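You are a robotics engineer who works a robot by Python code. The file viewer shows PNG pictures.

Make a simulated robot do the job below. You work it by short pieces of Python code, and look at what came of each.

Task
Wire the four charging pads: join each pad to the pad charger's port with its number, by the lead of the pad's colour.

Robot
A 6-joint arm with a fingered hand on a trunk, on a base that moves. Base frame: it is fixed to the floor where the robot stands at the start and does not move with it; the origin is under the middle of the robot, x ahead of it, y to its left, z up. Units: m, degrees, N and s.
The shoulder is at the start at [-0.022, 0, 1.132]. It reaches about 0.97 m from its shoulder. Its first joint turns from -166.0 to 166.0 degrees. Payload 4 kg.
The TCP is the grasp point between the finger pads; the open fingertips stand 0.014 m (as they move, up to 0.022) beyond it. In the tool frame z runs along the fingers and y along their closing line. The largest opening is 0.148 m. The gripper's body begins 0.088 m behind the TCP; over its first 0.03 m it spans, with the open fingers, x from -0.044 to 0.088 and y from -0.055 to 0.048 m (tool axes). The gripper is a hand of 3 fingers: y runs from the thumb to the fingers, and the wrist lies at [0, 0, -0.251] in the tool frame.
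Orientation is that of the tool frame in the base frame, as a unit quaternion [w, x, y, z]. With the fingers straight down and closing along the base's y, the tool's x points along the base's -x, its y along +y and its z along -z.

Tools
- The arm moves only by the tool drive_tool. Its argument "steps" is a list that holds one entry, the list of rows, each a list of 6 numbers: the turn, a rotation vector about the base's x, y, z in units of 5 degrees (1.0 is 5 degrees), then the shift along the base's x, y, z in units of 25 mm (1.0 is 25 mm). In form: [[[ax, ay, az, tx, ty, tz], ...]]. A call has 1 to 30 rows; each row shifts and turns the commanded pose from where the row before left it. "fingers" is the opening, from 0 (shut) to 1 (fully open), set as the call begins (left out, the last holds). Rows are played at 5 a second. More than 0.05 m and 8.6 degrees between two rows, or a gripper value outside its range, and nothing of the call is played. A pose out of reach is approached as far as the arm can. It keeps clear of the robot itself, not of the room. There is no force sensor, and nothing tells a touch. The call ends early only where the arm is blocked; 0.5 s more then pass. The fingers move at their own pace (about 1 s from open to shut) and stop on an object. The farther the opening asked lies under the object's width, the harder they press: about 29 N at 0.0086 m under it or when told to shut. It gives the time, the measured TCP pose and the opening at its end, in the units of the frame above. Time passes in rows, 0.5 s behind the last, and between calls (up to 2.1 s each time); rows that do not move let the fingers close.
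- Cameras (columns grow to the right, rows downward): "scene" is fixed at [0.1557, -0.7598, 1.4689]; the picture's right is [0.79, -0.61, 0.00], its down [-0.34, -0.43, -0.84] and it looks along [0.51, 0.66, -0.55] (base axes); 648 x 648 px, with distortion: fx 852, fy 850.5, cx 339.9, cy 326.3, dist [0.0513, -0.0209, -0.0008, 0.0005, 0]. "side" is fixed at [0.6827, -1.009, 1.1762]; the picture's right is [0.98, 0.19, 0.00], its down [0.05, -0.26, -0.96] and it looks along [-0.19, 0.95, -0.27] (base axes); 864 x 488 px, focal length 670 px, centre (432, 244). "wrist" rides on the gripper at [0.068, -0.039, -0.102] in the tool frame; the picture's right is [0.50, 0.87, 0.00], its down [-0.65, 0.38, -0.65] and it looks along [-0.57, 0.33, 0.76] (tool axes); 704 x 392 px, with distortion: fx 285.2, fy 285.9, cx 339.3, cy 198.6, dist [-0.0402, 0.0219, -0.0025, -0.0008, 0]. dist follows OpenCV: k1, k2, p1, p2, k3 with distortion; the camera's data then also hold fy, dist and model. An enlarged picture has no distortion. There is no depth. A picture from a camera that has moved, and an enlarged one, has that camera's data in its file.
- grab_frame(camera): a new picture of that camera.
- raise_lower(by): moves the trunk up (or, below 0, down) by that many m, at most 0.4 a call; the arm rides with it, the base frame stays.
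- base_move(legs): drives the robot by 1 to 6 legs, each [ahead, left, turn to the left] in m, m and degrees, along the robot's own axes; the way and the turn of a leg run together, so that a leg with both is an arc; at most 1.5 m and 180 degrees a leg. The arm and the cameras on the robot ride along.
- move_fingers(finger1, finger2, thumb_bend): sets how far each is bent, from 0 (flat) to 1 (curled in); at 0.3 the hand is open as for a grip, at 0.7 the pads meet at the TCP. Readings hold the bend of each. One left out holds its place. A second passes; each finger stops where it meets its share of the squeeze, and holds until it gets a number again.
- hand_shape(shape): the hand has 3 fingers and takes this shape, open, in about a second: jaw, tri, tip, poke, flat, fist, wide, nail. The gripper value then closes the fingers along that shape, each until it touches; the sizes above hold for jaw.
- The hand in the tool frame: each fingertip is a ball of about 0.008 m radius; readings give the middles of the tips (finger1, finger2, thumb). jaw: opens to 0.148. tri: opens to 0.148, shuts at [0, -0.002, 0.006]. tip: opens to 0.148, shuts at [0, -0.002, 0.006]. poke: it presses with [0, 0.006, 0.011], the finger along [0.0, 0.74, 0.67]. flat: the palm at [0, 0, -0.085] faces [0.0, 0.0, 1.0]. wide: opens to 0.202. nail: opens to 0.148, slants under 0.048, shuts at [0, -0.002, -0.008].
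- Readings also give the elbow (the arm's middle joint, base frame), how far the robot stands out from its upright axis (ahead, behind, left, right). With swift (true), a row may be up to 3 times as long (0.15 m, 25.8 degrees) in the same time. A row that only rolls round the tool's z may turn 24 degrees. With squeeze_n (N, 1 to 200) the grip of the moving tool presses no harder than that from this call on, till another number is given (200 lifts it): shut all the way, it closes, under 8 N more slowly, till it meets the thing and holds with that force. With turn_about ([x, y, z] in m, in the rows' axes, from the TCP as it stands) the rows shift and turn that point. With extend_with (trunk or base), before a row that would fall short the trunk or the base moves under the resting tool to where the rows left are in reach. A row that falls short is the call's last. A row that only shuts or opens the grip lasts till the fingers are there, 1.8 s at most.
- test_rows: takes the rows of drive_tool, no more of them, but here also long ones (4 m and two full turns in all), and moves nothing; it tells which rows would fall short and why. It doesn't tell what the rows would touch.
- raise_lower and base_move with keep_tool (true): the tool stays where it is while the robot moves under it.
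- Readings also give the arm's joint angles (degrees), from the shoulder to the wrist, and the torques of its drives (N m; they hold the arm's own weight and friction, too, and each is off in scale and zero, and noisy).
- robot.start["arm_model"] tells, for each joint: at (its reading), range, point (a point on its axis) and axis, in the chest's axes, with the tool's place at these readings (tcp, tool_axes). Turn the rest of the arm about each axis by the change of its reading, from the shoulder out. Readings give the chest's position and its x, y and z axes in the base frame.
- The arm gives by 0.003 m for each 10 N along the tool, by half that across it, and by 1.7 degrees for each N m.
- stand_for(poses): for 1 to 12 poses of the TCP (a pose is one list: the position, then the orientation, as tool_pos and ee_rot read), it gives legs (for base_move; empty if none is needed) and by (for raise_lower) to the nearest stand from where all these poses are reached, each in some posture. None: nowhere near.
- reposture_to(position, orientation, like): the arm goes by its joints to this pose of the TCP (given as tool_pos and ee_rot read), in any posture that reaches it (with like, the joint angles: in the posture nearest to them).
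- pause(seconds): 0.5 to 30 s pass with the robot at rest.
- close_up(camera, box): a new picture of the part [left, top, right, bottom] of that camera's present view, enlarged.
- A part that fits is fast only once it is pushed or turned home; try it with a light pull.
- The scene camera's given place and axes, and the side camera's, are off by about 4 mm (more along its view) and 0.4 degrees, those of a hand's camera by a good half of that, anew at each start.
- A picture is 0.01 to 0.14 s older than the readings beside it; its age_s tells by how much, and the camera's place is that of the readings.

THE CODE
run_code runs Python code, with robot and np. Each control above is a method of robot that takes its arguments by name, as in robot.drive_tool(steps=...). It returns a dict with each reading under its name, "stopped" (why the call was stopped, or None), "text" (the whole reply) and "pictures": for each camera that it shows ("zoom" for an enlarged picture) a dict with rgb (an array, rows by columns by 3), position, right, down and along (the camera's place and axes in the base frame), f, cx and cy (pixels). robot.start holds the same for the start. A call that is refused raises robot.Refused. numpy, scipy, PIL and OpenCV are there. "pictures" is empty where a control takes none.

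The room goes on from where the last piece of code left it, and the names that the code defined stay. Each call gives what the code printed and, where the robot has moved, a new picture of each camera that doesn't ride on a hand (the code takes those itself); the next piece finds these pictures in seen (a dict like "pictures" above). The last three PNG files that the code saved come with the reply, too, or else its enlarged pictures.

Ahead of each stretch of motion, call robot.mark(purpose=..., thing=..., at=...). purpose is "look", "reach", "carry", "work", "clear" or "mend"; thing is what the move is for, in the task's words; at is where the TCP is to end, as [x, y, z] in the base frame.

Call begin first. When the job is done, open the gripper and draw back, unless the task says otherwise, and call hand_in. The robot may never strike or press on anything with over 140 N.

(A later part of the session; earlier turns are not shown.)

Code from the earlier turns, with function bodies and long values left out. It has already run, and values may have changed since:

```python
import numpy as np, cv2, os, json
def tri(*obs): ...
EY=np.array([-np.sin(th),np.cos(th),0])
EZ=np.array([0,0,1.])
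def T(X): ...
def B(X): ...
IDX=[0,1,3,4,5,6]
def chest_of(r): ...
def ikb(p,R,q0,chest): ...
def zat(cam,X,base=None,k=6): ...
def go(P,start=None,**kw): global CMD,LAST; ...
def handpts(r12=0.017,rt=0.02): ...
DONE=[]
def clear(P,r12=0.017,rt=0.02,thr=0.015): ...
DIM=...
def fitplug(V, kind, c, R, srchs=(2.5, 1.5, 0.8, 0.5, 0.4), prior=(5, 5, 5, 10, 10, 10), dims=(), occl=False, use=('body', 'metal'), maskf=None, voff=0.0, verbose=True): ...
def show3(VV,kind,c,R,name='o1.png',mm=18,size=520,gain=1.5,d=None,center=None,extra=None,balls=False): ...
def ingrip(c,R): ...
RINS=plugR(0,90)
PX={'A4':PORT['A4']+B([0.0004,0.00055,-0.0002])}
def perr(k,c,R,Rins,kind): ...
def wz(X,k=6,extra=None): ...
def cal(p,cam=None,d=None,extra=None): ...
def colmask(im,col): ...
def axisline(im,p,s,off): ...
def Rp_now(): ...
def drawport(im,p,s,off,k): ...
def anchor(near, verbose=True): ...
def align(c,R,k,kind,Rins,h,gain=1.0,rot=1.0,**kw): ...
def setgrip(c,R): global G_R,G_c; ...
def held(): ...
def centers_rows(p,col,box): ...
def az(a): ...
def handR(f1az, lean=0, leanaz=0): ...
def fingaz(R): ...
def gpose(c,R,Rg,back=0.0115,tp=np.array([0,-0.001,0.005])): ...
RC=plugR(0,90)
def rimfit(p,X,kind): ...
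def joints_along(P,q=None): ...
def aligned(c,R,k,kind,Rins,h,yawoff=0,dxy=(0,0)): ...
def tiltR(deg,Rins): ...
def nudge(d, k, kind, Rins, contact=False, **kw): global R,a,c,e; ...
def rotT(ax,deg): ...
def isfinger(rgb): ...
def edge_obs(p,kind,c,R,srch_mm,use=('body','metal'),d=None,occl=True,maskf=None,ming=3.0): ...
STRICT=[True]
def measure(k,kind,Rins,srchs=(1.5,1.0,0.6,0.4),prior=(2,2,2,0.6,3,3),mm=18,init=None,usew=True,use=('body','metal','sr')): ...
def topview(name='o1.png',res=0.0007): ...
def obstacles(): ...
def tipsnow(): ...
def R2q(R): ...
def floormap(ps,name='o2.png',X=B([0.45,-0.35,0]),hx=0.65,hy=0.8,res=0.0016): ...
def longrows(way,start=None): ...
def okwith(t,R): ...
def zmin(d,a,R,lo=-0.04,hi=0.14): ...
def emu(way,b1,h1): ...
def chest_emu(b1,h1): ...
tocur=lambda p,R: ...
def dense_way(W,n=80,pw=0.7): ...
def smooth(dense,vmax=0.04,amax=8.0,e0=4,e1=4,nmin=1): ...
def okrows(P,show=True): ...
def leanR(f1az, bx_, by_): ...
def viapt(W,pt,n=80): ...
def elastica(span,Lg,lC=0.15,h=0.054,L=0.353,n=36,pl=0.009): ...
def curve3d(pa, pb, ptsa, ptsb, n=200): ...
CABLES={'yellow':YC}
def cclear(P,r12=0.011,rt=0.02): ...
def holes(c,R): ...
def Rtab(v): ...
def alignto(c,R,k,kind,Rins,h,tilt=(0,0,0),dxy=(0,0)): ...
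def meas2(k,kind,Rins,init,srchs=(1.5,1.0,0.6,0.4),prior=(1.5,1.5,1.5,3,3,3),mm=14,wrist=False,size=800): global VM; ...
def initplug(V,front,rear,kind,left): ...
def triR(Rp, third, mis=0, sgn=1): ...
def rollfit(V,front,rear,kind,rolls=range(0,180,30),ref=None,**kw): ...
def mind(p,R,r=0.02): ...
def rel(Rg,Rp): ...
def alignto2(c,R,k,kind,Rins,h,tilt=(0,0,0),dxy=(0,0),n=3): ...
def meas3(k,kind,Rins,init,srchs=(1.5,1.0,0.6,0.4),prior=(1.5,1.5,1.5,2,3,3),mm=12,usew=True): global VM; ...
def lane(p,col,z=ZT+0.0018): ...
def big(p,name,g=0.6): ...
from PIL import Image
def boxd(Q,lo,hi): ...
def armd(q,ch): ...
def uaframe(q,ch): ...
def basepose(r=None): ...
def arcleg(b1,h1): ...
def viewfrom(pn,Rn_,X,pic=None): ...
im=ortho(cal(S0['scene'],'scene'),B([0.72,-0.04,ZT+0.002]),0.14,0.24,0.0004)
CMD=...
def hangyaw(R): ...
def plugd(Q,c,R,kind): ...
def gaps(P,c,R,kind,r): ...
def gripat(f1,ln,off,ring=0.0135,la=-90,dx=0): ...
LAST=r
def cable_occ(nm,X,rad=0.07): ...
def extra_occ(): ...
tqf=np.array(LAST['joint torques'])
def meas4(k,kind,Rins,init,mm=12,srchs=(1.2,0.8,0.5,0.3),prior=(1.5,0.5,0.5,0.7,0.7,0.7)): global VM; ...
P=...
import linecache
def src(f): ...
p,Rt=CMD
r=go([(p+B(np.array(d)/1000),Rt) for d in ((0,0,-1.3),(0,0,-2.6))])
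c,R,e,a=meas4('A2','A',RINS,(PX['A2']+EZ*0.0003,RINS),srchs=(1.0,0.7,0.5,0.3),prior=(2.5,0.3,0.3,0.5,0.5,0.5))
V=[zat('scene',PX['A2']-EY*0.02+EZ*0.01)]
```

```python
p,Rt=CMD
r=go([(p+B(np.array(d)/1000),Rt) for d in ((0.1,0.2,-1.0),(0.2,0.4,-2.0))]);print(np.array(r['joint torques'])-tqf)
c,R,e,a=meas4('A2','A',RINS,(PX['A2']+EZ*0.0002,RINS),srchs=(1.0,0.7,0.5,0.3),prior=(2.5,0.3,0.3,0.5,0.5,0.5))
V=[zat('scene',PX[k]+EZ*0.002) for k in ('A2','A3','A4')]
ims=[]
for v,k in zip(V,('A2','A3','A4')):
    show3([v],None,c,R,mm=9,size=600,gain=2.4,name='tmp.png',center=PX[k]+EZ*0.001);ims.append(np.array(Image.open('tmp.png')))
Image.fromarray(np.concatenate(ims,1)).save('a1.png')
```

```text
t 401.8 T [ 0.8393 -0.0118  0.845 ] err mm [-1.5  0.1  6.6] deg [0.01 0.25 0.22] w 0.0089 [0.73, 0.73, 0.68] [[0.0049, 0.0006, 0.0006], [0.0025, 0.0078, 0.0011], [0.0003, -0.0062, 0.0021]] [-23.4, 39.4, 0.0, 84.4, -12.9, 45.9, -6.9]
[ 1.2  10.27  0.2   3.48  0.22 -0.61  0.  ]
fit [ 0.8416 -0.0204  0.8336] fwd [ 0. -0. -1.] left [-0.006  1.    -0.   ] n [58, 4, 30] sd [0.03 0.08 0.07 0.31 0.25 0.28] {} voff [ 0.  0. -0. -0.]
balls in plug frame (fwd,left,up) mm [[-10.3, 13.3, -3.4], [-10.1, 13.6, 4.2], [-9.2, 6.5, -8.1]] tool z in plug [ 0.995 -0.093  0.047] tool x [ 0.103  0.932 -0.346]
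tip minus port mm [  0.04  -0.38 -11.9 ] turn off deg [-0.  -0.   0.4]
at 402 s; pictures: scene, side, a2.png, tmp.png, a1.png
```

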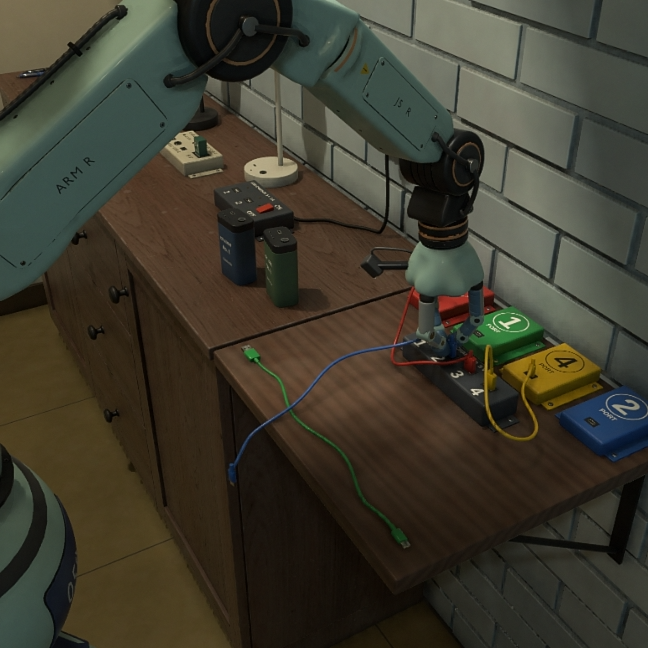

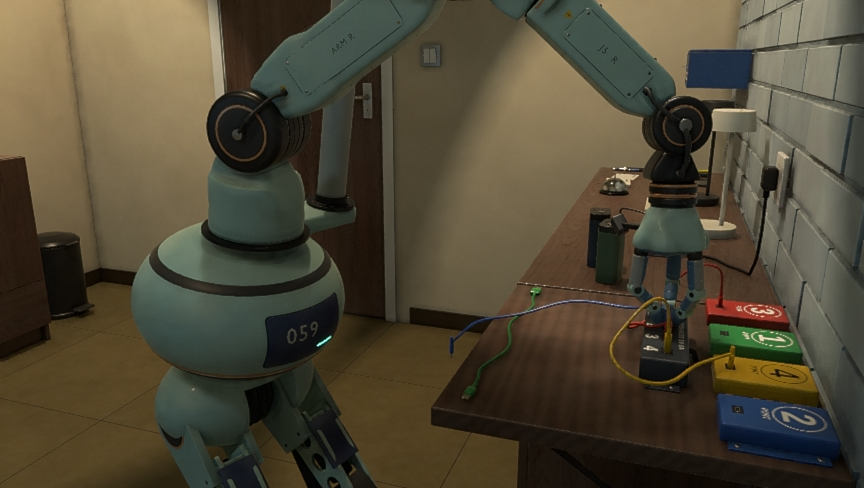

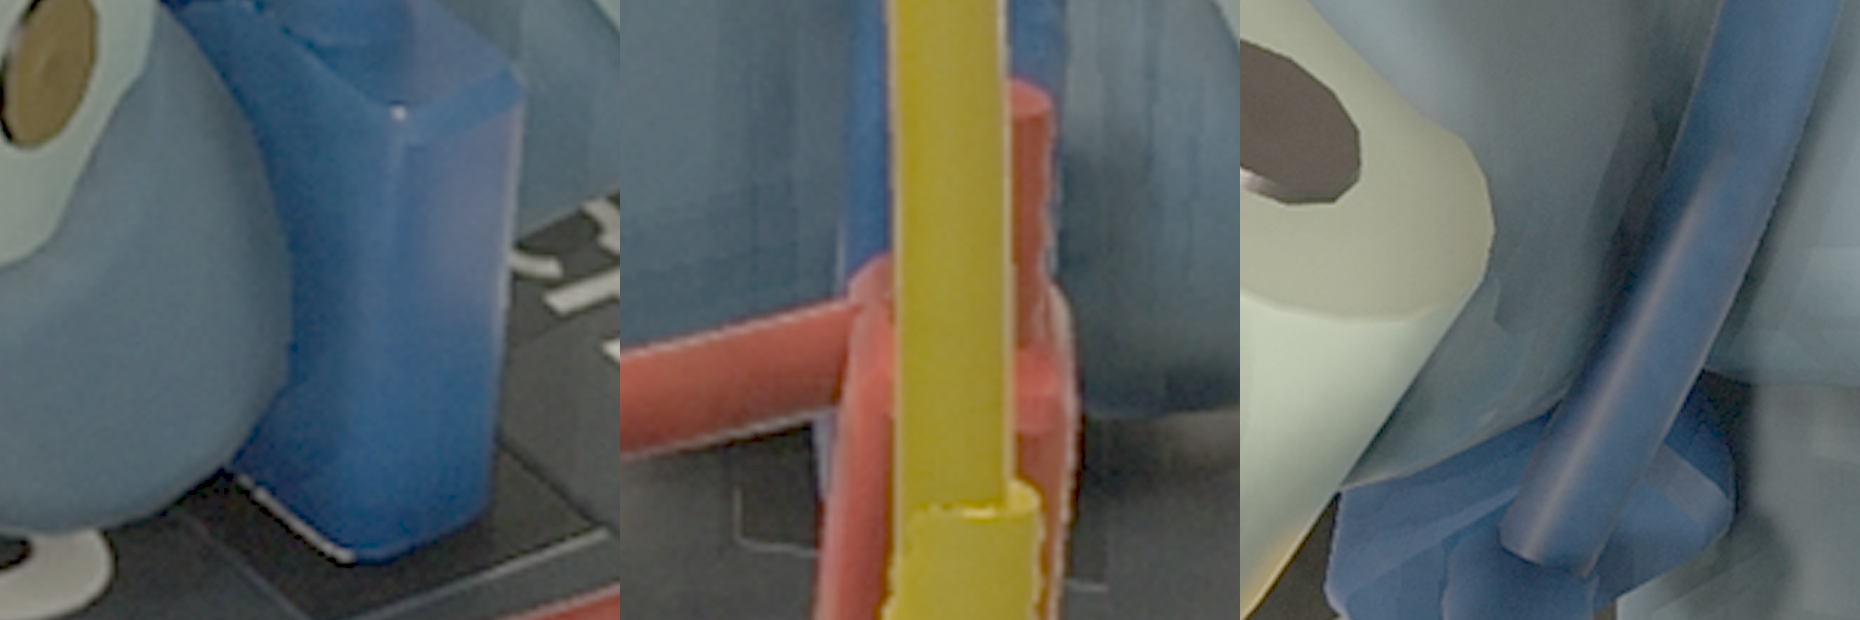

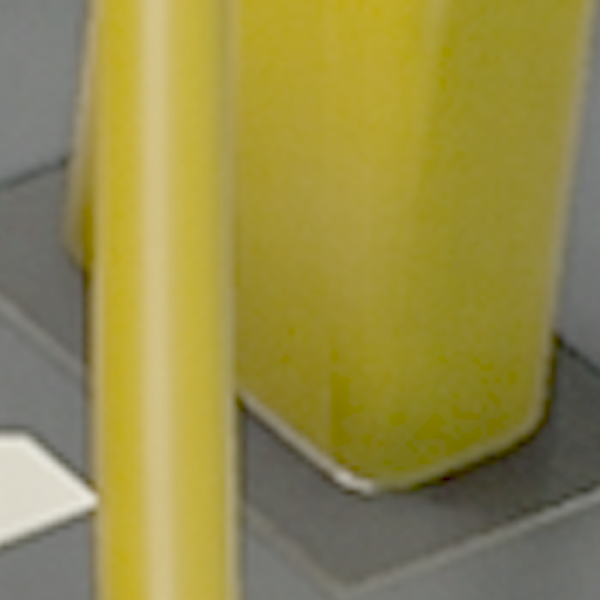

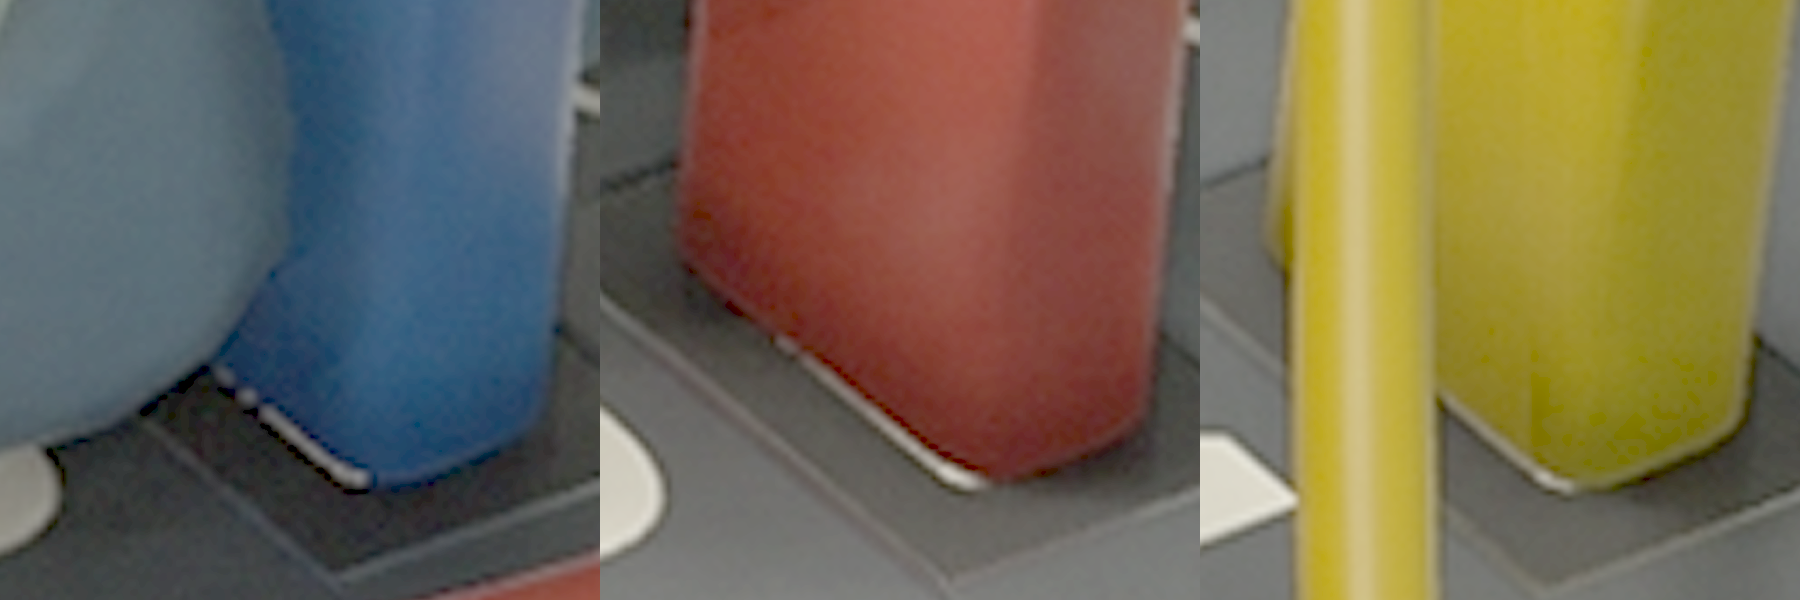

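```python
sc=cal(seen['scene'],'scene');si=cal(seen['side'],'side')
Xc,e=tri((sc,232,472),(si,452,346))[:2];print(T(Xc),e)
V=[zat('scene',Xc,sc),zat('side',Xc,si)]
show3(V,None,Xc,RC,mm=26,size=800,gain=2.0,center=Xc,name='a1.png')
print(src(curve3d));print(src(handpts));print(src(obstacles));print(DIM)
```

```text
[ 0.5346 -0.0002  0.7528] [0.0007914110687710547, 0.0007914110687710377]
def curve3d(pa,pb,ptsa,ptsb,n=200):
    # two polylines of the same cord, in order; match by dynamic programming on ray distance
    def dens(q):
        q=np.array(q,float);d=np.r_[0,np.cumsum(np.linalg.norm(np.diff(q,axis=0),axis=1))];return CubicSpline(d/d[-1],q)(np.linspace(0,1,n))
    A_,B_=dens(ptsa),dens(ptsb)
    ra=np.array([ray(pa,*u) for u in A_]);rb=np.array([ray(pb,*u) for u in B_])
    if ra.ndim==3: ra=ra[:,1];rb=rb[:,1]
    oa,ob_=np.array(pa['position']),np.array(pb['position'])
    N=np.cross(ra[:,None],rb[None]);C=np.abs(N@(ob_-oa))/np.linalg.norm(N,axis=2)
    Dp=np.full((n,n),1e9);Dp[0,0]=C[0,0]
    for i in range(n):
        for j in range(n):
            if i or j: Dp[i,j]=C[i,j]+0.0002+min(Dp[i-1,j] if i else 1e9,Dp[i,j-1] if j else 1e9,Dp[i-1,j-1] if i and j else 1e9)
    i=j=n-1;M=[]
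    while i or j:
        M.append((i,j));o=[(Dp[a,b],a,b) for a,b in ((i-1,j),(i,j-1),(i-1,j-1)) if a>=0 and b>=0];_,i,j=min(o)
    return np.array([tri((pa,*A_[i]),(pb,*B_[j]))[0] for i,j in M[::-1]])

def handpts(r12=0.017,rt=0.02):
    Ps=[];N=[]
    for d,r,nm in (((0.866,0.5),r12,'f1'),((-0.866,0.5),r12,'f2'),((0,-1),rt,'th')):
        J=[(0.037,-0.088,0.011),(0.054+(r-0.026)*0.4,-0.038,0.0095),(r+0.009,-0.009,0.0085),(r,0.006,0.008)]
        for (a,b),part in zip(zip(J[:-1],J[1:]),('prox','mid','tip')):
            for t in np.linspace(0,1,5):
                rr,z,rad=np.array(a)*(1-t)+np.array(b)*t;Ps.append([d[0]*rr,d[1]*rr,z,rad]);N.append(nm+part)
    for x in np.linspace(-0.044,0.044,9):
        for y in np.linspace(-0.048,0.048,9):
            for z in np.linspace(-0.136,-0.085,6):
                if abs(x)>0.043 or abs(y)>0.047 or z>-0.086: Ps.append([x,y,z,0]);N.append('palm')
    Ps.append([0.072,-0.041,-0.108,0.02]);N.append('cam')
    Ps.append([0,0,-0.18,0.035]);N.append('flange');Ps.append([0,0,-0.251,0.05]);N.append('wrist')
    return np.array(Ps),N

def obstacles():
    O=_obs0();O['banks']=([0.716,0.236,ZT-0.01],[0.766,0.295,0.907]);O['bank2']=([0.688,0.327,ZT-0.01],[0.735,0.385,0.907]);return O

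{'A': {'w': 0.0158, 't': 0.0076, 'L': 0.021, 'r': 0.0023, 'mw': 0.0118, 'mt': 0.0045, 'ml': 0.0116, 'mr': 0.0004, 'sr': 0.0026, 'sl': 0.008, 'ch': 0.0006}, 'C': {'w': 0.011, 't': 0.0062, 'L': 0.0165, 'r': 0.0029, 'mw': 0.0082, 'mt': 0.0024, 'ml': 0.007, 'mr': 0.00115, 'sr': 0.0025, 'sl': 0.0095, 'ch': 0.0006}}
at 402 s; pictures: a1.png
```

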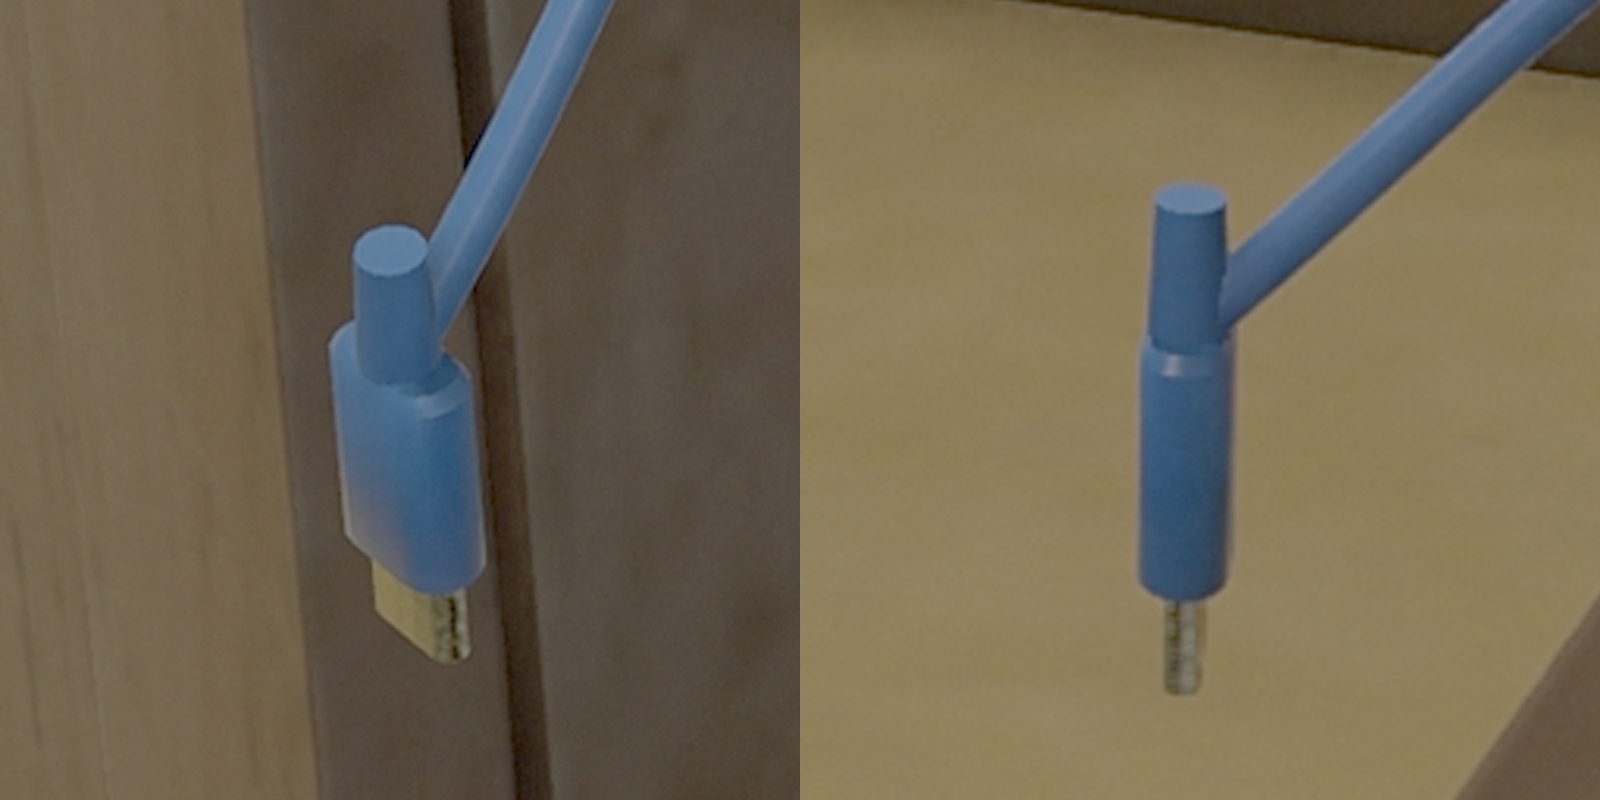

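```python
c0,R0_=initplug(V,[(420,560),(1185,588)],[(390,250),(1191,198)],'C',EY)
STRICT[0]=False
cC,RCp,d,VV=fitplug(V,'C',c0,R0_,srchs=(2,1.5,1.0,0.6,0.4),prior=(3,3,3,15,8,8),use=('body','metal','sr'),voff=1.0);STRICT[0]=True
show3(VV,'C',cC,RCp,mm=26,size=700,gain=2.0,center=Xc,name='a1.png')
print('left az',np.degrees(np.arctan2(*T(RCp[:,1])[[1,0]])))
pa=[(234,463),(243,447),(255,432),(272,420),(290,409),(305,396),(320,378),(338,363),(360,353),(385,348),(410,343)]
pb=[(453,340),(464,330),(478,321),(495,317),(513,315),(532,310),(550,305),(575,302),(600,304),(622,307),(640,307)]
im=Image.fromarray(seen['scene']['rgb']).crop((200,320,460,500)).resize((1300,900),Image.LANCZOS);dr=ImageDraw.Draw(im)
for u,v in pa: dr.ellipse([(u-200+.5)*5-3,(v-320+.5)*5-3,(u-200+.5)*5+3,(v-320+.5)*5+3],outline='red')
im.save('a2.png')
im=Image.fromarray(seen['side']['rgb']).crop((430,270,690,380)).resize((1300,550),Image.LANCZOS);dr=ImageDraw.Draw(im)
for u,v in pb: dr.ellipse([(u-430+.5)*5-3,(v-270+.5)*5-3,(u-430+.5)*5+3,(v-270+.5)*5+3],outline='red')
im.save('a3.png')
Cb=curve3d(sc,si,pa,pb);print(T(Cb[::20]).round(3))
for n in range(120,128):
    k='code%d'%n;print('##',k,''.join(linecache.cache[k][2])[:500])
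```

```text
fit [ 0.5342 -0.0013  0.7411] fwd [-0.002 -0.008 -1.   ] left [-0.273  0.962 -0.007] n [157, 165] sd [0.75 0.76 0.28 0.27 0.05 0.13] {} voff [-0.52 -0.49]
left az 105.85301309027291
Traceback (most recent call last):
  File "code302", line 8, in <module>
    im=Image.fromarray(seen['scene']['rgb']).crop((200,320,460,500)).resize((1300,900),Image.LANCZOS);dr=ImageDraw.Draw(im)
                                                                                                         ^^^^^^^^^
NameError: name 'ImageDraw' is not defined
at 402 s; pictures: a1.png
```

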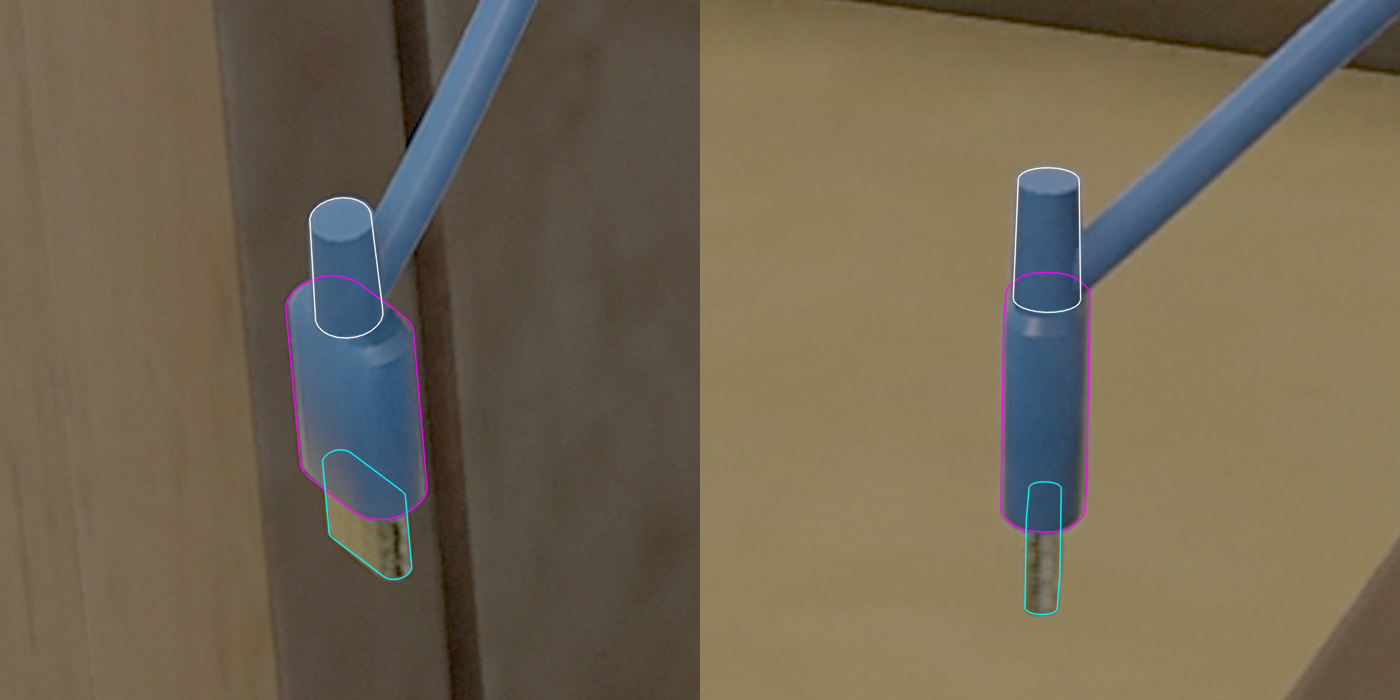

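```python
from PIL import ImageDraw
def overlay(p,pts,box,s,name):
    im=Image.fromarray(p['rgb']).crop(box).resize(((box[2]-box[0])*s,(box[3]-box[1])*s),Image.LANCZOS);dr=ImageDraw.Draw(im)
    for u,v in pts: x,y=(u-box[0]+.5)*s,(v-box[1]+.5)*s;dr.ellipse([x-3,y-3,x+3,y+3],outline='white')
    im.save(name)
overlay(seen['scene'],pa,(200,320,460,500),5,'a2.png');overlay(seen['side'],pb,(430,270,690,380),5,'a3.png')
Cb=curve3d(sc,si,pa,pb);print(T(Cb[::20]).round(3))
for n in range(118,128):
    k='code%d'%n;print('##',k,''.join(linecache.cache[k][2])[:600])
```

```text
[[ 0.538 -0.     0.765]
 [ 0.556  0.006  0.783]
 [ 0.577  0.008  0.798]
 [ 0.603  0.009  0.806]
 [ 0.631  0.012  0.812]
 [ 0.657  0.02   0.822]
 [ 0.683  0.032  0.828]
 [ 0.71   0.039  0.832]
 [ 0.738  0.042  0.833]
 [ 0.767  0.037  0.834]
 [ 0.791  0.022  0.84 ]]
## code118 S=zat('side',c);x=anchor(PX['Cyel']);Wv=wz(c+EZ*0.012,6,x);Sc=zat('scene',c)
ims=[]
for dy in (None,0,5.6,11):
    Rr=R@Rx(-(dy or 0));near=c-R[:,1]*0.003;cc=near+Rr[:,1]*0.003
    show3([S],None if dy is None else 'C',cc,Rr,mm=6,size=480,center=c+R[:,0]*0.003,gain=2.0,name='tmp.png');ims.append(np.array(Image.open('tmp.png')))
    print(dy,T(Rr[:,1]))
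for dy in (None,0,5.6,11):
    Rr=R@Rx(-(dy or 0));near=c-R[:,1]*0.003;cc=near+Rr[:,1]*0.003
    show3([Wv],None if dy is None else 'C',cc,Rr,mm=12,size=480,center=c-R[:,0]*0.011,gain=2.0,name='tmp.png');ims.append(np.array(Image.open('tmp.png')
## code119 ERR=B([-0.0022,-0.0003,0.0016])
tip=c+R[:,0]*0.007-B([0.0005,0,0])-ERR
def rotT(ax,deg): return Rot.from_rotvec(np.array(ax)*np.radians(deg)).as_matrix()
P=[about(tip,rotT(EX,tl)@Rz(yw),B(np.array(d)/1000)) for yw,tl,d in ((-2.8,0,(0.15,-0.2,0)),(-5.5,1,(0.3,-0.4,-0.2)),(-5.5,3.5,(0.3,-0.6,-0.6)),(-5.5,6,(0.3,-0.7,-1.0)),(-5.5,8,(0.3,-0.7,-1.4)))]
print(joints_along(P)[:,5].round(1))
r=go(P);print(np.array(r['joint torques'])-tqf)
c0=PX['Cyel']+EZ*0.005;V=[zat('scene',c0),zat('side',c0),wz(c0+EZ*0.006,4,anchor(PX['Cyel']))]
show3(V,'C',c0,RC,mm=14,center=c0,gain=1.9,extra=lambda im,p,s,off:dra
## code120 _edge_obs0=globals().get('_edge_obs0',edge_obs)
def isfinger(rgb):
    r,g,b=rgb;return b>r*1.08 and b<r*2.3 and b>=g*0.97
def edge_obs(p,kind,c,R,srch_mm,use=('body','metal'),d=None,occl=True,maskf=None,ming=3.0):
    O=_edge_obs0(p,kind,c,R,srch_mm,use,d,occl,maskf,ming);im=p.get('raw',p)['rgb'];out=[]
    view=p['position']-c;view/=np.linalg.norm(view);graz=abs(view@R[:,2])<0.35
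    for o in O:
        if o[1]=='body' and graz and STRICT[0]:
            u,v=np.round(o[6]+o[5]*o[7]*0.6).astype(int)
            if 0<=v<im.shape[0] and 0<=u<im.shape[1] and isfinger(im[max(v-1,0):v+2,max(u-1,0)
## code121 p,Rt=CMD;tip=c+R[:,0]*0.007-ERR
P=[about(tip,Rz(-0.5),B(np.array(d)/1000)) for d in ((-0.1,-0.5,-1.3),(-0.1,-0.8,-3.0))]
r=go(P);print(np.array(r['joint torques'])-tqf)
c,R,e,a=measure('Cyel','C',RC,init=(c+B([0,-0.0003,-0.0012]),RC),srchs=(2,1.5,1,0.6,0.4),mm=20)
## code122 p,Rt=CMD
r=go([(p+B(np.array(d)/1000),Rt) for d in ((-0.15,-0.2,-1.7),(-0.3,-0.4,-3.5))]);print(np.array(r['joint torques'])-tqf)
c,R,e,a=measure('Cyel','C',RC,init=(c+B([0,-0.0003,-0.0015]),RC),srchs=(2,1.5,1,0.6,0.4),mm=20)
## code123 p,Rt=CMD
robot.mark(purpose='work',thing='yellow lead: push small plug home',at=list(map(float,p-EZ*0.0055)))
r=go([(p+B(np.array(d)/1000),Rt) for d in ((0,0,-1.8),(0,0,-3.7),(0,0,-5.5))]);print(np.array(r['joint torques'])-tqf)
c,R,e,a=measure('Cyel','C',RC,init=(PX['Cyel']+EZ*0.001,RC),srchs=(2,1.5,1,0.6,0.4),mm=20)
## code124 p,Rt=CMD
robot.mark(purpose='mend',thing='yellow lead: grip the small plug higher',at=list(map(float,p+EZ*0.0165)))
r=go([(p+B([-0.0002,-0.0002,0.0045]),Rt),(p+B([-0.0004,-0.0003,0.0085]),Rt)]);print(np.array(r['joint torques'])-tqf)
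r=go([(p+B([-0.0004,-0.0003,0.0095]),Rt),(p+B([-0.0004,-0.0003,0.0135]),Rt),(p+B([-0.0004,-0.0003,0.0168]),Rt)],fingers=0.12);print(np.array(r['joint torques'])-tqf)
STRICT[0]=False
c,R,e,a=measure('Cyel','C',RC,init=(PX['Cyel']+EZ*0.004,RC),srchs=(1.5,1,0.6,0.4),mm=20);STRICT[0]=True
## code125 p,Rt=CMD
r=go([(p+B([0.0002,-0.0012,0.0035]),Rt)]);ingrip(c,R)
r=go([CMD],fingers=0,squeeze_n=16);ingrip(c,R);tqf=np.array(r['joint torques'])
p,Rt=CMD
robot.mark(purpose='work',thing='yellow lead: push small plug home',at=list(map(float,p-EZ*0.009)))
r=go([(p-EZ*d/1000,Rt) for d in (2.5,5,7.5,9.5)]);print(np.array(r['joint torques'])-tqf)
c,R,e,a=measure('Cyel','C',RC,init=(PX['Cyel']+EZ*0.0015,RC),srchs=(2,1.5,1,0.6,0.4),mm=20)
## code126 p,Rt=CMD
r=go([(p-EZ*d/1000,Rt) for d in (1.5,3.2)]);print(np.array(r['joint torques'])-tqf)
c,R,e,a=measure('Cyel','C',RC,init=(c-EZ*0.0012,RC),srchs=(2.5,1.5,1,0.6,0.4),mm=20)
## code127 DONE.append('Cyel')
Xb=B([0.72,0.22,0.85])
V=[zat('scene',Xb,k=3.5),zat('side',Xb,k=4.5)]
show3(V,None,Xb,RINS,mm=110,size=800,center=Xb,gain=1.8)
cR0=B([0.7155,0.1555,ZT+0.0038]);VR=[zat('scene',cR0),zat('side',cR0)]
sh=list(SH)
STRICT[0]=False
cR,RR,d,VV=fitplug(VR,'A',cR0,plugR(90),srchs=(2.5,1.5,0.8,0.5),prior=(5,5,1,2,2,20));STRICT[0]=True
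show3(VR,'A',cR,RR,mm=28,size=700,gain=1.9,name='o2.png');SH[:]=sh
at 402 s; pictures: a2.png, a3.png
```

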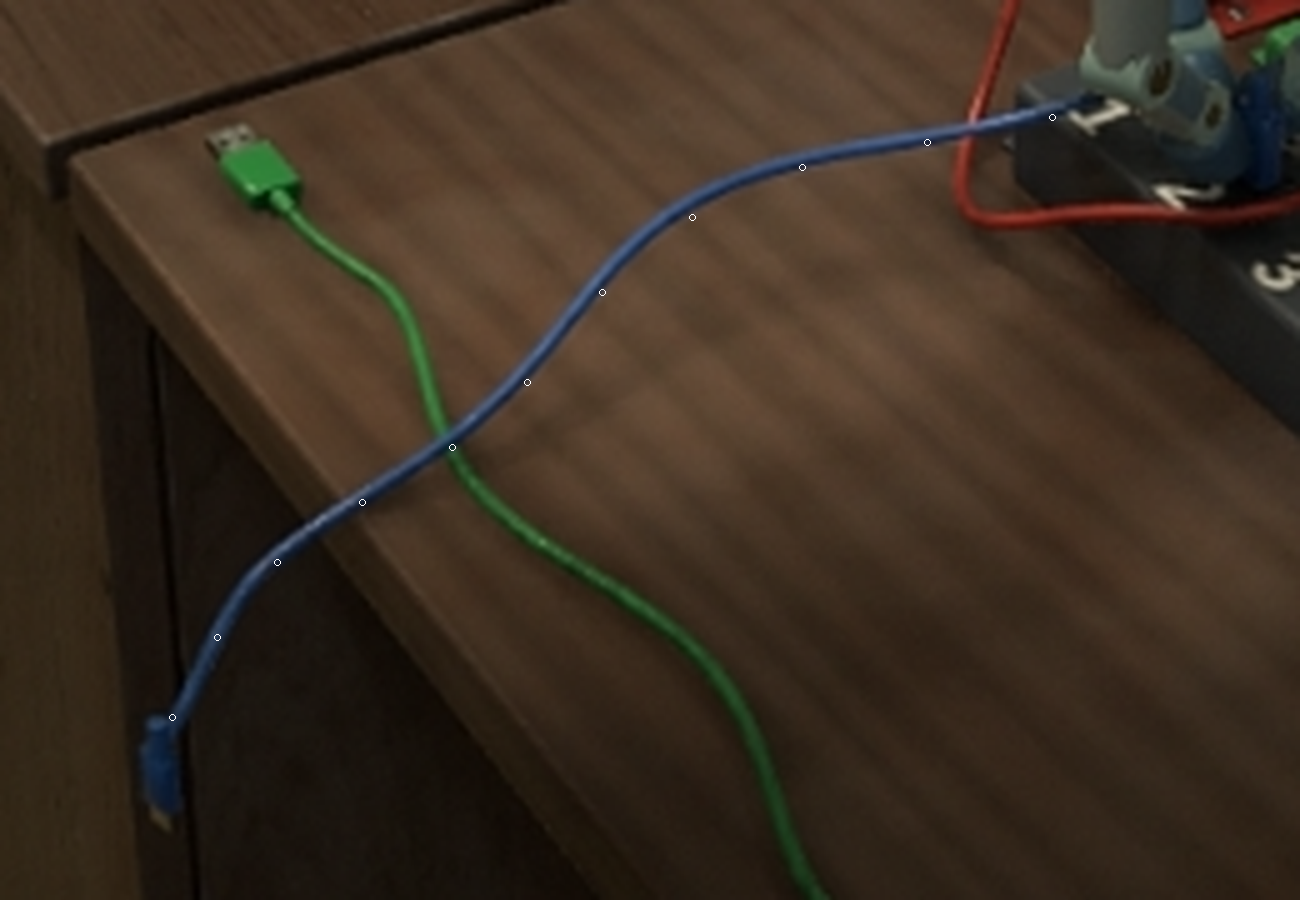

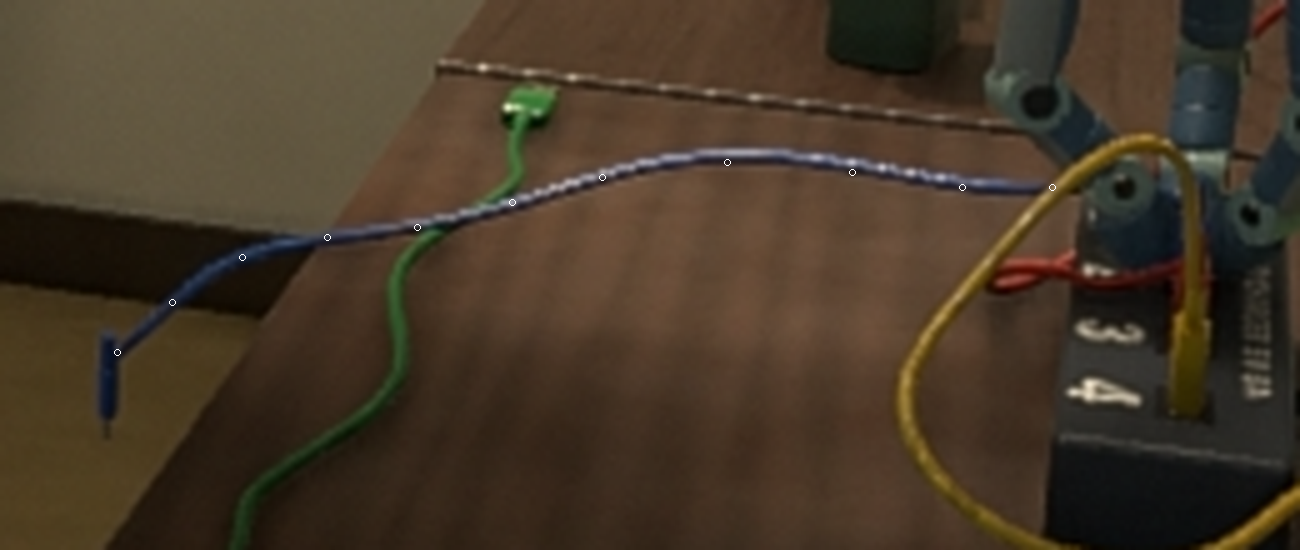

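```python
p,Rt=CMD
Rg=handR(-20,6,180);g=cC-RCp[:,0]*0.0135-Rg@np.array([0,0,0.0055])
P0=[(p+B([0,0.0003,0.0035]),Rt),(p+B([0,0.0005,0.0068]),Rt)]
p1=P0[-1][0]
W=[(p1+EZ*0.004,Rt),(p1+B([-0.001,0.002,0.032]),handR(82,3,90)),(B([0.79,0.0,0.925]),handR(62,0,0)),(B([0.66,0.0,0.915]),handR(15,3,180)),(B([0.555,-0.002,0.875]),handR(-16,6,180)),(g-Rg[:,2]*0.07,Rg)]
P=smooth(dense_way(W,120),vmax=0.034,amax=8.4,e0=3,e1=3);okrows(P);clear(P[3:],0.021,0.021,thr=0.02)
CABLES['blue']=Cb;cclear(P[4:],0.021,0.021)
robot.mark(purpose='clear',thing='blue lead: let go of the large plug',at=list(map(float,p+EZ*0.05)))
r=go(P0);print(np.array(r['joint torques'])-tqf)
DONE.append('A2')
r=go([(p1+EZ*0.0005,Rt),(p1+EZ*0.002,Rt),(p1+EZ*0.004,Rt)],fingers=0.18);print(np.array(r['joint torques'])-tqf)
V=[zat('scene',PX['A2']+EZ*0.01)];show3(V,'A',PX['A2'],RINS,mm=30,size=800,gain=2.0,name='a2.png',center=PX['A2']+EZ*0.012)
```

```text
18 joints min [-27.   5.  81. -37.   9. -12.   0.] max [-23.  39. 147.  -5.  55. 125.  16.] step 14.0 would fall short: row 16, 17 (row 16: joint 3 at its end (1 is at the shoulder); short by 0.017 m and 1.0 degr
Traceback (most recent call last):
  File "code304", line 6, in <module>
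    P=smooth(dense_way(W,120),vmax=0.034,amax=8.4,e0=3,e1=3);okrows(P);clear(P[3:],0.021,0.021,thr=0.02)
                                                             ~~~~~~^^^
  File "code170", line 18, in okrows
    assert 'every row' in txt,txt
           ^^^^^^^^^^^^^^^^^^
AssertionError: would fall short: row 16, 17 (row 16: joint 3 at its end (1 is at the shoulder); short by 0.017 m and 1.0 degrees; the last pose is in reach with the trunk moved by -0.15 m; with extend_with the robot looks for a place from which the rows are in reach)
fingertips at the last pose, as now bent (base frame): [[0.526, -0.078, 0.829], [0.523, -0.086, 0.829], [0.521, -0.072, 0.827]]
at 402 s; pictures: scene, side
```

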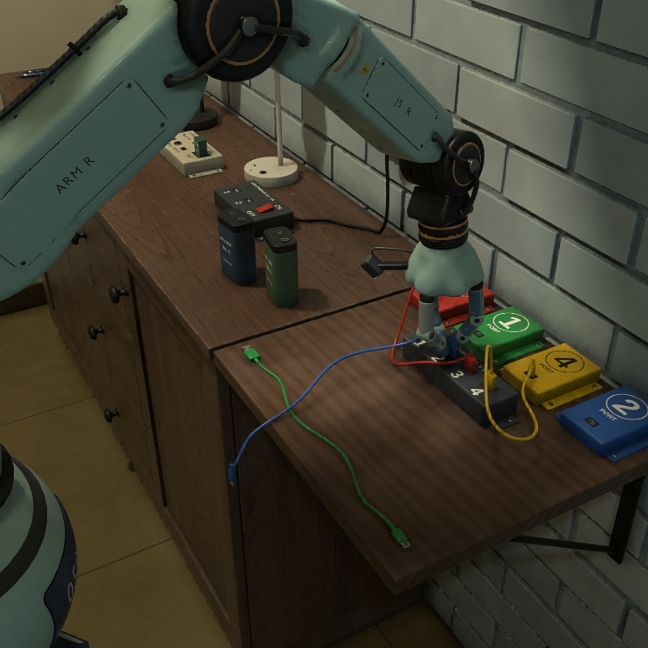

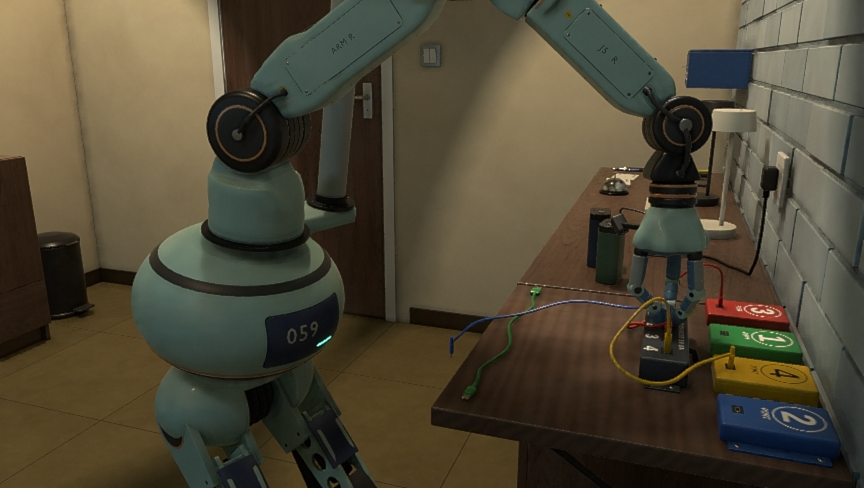

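```python
print(robot.start['arm_model'])
for f1 in (-14,-22,-30):
  for lean,la in ((0,0),(3,0),(6,90),(10,90),(10,75),(6,60),(3,180)):
    Rg=handR(f1,lean,la);g=cC-RCp[:,0]*0.0135-Rg@np.array([0,0,0.0055]);m=mind(g,Rg,0.02)
    q,e=ikb(g,Rg,[-10,10,0,140,0,30,110],chest_of(LAST));q2,e2=ikb(g-Rg[:,2]*0.06,Rg,q,chest_of(LAST))
    print(f1,lean,la,round(m[0]*1000,1),m[1],q[IDX].round(),round(e*1000,1),q2[IDX].round(),round(e2*1000,1))
```

```text
{'at': [60.16, 11.31, 0.0, 112.59, 7.89, 52.76, -154.78], 'range': [[-164.0, 164.0], [-84.0, 118.0], [0.0, 0.0], [2.0, 147.0], [-164.0, 164.0], [-115.0, 115.0], [-172.0, 172.0]], 'point': [[0.03, 0.0, -0.1675], [0.03, 0.0, 0.0], [0.041, -0.0191, 0.1101], [0.0851, -0.096, 0.3597], [0.1413, -0.1941, 0.3295], [0.2384, -0.3633, 0.1985], [0.2472, -0.3633, 0.129]], 'axis': [[0.0, 0.0, -1.0], [0.8674, 0.4975, 0.0], [0.0, 0.0, 0.0], [0.8674, 0.4975, 0.0], [0.4129, -0.72, -0.5578], [0.8973, 0.4264, 0.1139], [0.1259, 0.0001, -0.992]], 'slides': [False, False, False, False, False, False, False], 'tcp': [0.2699, -0.3632, -0.0502], 'tool_axes': [[-0.992, -0.0003, -0.1259], [-0.0003, 1.0, 0.0001], [0.1259, 0.0001, -0.992]]}
-14 0 0 -1.8 f1prox [-25.  28. 143. -92.   4. 172.] 0.0 [-26.  16. 145. -21.  11. 102.] 0.0
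-14 3 0 -4.0 f1prox [-25.  29. 141. -37.   6. 118.] 0.0 [-25.  17. 142. -14.  16.  94.] 0.0
-14 6 90 -1.8 f1prox [-30.  29. 143. -82.  11. 167.] 0.0 [-32.  17. 144. -42.  16. 128.] 0.0
-14 10 90 -1.8 f1prox [-33.  30. 142. -78.  15. 167.] 0.0 [-36.  19. 143. -48.  21. 138.] 0.0
-14 10 75 -3.8 f1prox [-32.  30. 140. -63.  15. 151.] 0.0 [-35.  19. 140. -39.  23. 128.] 0.0
-14 6 60 -4.1 f1prox [-29.  29. 140. -57.  11. 141.] 0.0 [-31.  18. 141. -29.  19. 115.] 0.0
-14 3 180 0.6 f1prox [-25.  28. 146.  41.  -7.  40.] 0.0 [-26.  15. 147. 144.  -8. -63.] 2.5
-22 0 0 0.4 f1prox [-25.  28. 143. -92.   4. 180.] 0.0 [-26.  16. 145. -21.  11. 110.] 0.0
-22 3 0 -1.8 f1prox [-25.  29. 141. -37.   6. 126.] 0.0 [-25.  17. 142. -14.  16. 102.] 0.0
-22 6 90 0.4 f1prox [-30.  29. 143. -82.  11. 175.] 0.0 [-32.  17. 144. -42.  16. 136.] 0.0
-22 10 90 0.5 f1prox [-33.  30. 142. -78.  15. 175.] 0.0 [-36.  19. 143. -48.  21. 146.] 0.0
-22 10 75 -1.6 f1prox [-32.  30. 140. -63.  15. 159.] 0.0 [-35.  19. 140. -39.  23. 136.] 0.0
-22 6 60 -1.9 f1prox [-29.  29. 140. -57.  11. 149.] 0.0 [-31.  18. 141. -29.  19. 123.] 0.0
-22 3 180 2.8 f1prox [-25.  28. 146.  41.  -7.  48.] 0.0 [-26.  15. 147. 144.  -8. -55.] 2.5
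-30 0 0 3.6 f1prox [-25.  28. 143. -91.   4. 188.] 0.0 [-26.  16. 145. -21.  11. 118.] 0.0
-30 3 0 1.3 f1prox [-25.  29. 141. -37.   6. 134.] 0.0 [-25.  17. 142. -14.  16. 110.] 0.0
-30 6 90 3.6 f1prox [-30.  29. 143. -82.  11. 183.] 0.0 [-32.  17. 144. -42.  16. 144.] 0.0
-30 10 90 3.8 f1prox [-33.  30. 142. -78.  15. 183.] 0.0 [-36.  19. 143. -48.  21. 154.] 0.0
-30 10 75 1.5 f1prox [-32.  30. 140. -63.  15. 167.] 0.0 [-35.  19. 140. -39.  23. 144.] 0.0
-30 6 60 1.3 f1prox [-29.  29. 140. -57.  11. 157.] 0.0 [-31.  18. 141. -29.  19. 131.] 0.0
-30 3 180 5.9 f1prox [ -25.   28.  146. -139.    7.  236.] 0.0 [-26.  15. 147. -36.   8. 133.] 2.5
at 402 s; pictures: none, as the robot has not moved
```

```python
p,Rt=CMD
P0=[(p+B([0,0.0003,0.0035]),Rt),(p+B([0,0.0005,0.0068]),Rt)]
p1=P0[-1][0]
W=[(p1+EZ*0.004,Rt),(p1+B([-0.001,0.002,0.032]),handR(82,3,90)),(B([0.795,0.0,0.922]),handR(62,0,0)),(B([0.67,0.0,0.91]),handR(15,0,180))]
P=smooth(dense_way(W,120),vmax=0.034,amax=8.4,e0=3,e1=2);okrows(P);clear(P[3:],0.021,0.021,thr=0.02)
CABLES['blue']=Cb;cclear(P[4:],0.021,0.021)
robot.mark(purpose='clear',thing='blue lead: let go of the large plug',at=list(map(float,p+EZ*0.05)))
r=go(P0);print(np.array(r['joint torques'])-tqf)
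DONE.append('A2')
r=go([(p1+EZ*0.0005,Rt),(p1+EZ*0.002,Rt),(p1+EZ*0.004,Rt)],fingers=0.18);print(np.array(r['joint torques'])-tqf)
V=[zat('scene',PX['A2']+EZ*0.01)];show3(V,'A',PX['A2'],RINS,mm=30,size=800,gain=2.0,name='a2.png',center=PX['A2']+EZ*0.012)
```

```text
12 joints min [-25.  15.  81. -12.  39. -12.   0.] max [-23.  39. 118.  -5.  55.  56.   0.] step 9.0 every row is in reach
clear: {}
cords: {'yellow': (np.float64(69.2), 'f2mid', 0), 'red': (np.float64(66.7), 'f2tip', 0), 'blue': (np.float64(61.5), 'f1tip', 0)}
t 402.9 T [ 0.8394 -0.0113  0.8455] err mm [-1.4  0.2  0.3] deg [-0.05  0.14  0.15] w 0.0077 [0.73, 0.73, 0.68] [[0.0049, 0.0006, 0.0006], [0.0025, 0.0078, 0.0011], [0.0004, -0.006, 0.0028]] [-23.4, 39.3, 0.0, 84.5, -12.9, 46.0, -6.9]
[ 0.73  2.43  0.07  1.1  -0.05 -0.28  0.02]
t 404.6 T [ 0.8416 -0.0125  0.8482] err mm [ 0.8 -1.  -1. ] deg [-0.05  0.14  0.15] w 0.0262 [0.7, 0.69, 0.63] [[0.0104, 0.0063, 0.002], [-0.0109, 0.0081, 0.0021], [-0.0002, -0.0156, 0.0034]] [-23.3, 39.1, 0.0, 84.3, -12.8, 46.2, -7.1]
[0.11 0.85 0.22 0.43 0.22 0.4  0.07]
at 405 s; pictures: scene, side, a2.png
```

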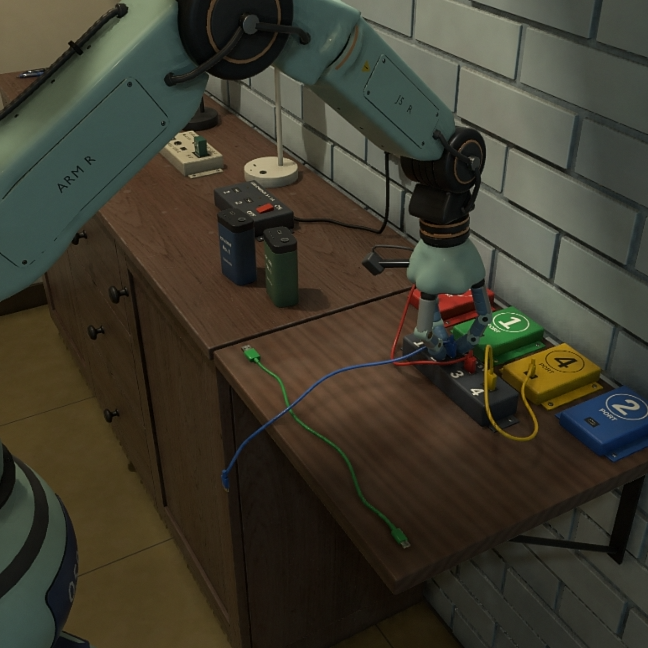

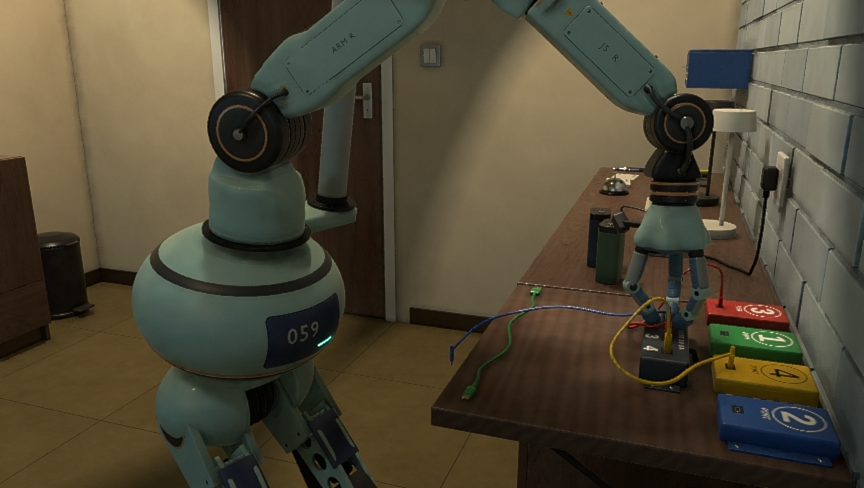

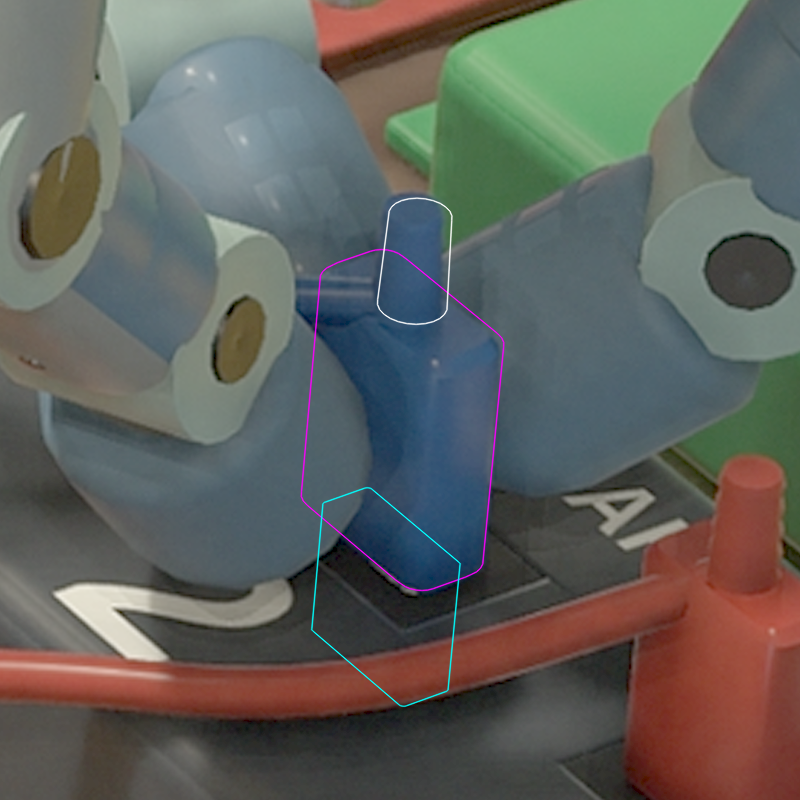

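```python
robot.mark(purpose='reach',thing='blue lead: small plug',at=list(map(float,cC+EZ*0.019)))
r=go(P)
c,R=PX['A2'],RINS
V=[zat('scene',PX['A2']+EZ*0.01)];show3(V,'A',PX['A2'],RINS,mm=22,size=700,gain=2.0,name='a2.png',center=PX['A2']+EZ*0.012)
V=[zat('scene',cC+EZ*0.008),zat('side',cC+EZ*0.008)]
show3(V,None,cC,RC,mm=30,size=800,gain=2.0,center=cC+EZ*0.008,name='a1.png')
```

```text
t 407.8 T [ 0.6696 -0.0007  0.91  ] err mm [-0.4 -0.7  0. ] deg [ 0.36  0.05 -0.03] w 0.027 [0.63, 0.63, 0.63] [[0.0185, 0.0111, 0.0057], [-0.0173, 0.0117, 0.0057], [0.0001, -0.0212, 0.0061]] [-24.2, 14.2, 0.0, 118.8, -5.7, 38.4, 55.3]
at 408 s; pictures: scene, side, a2.png, a1.png
```

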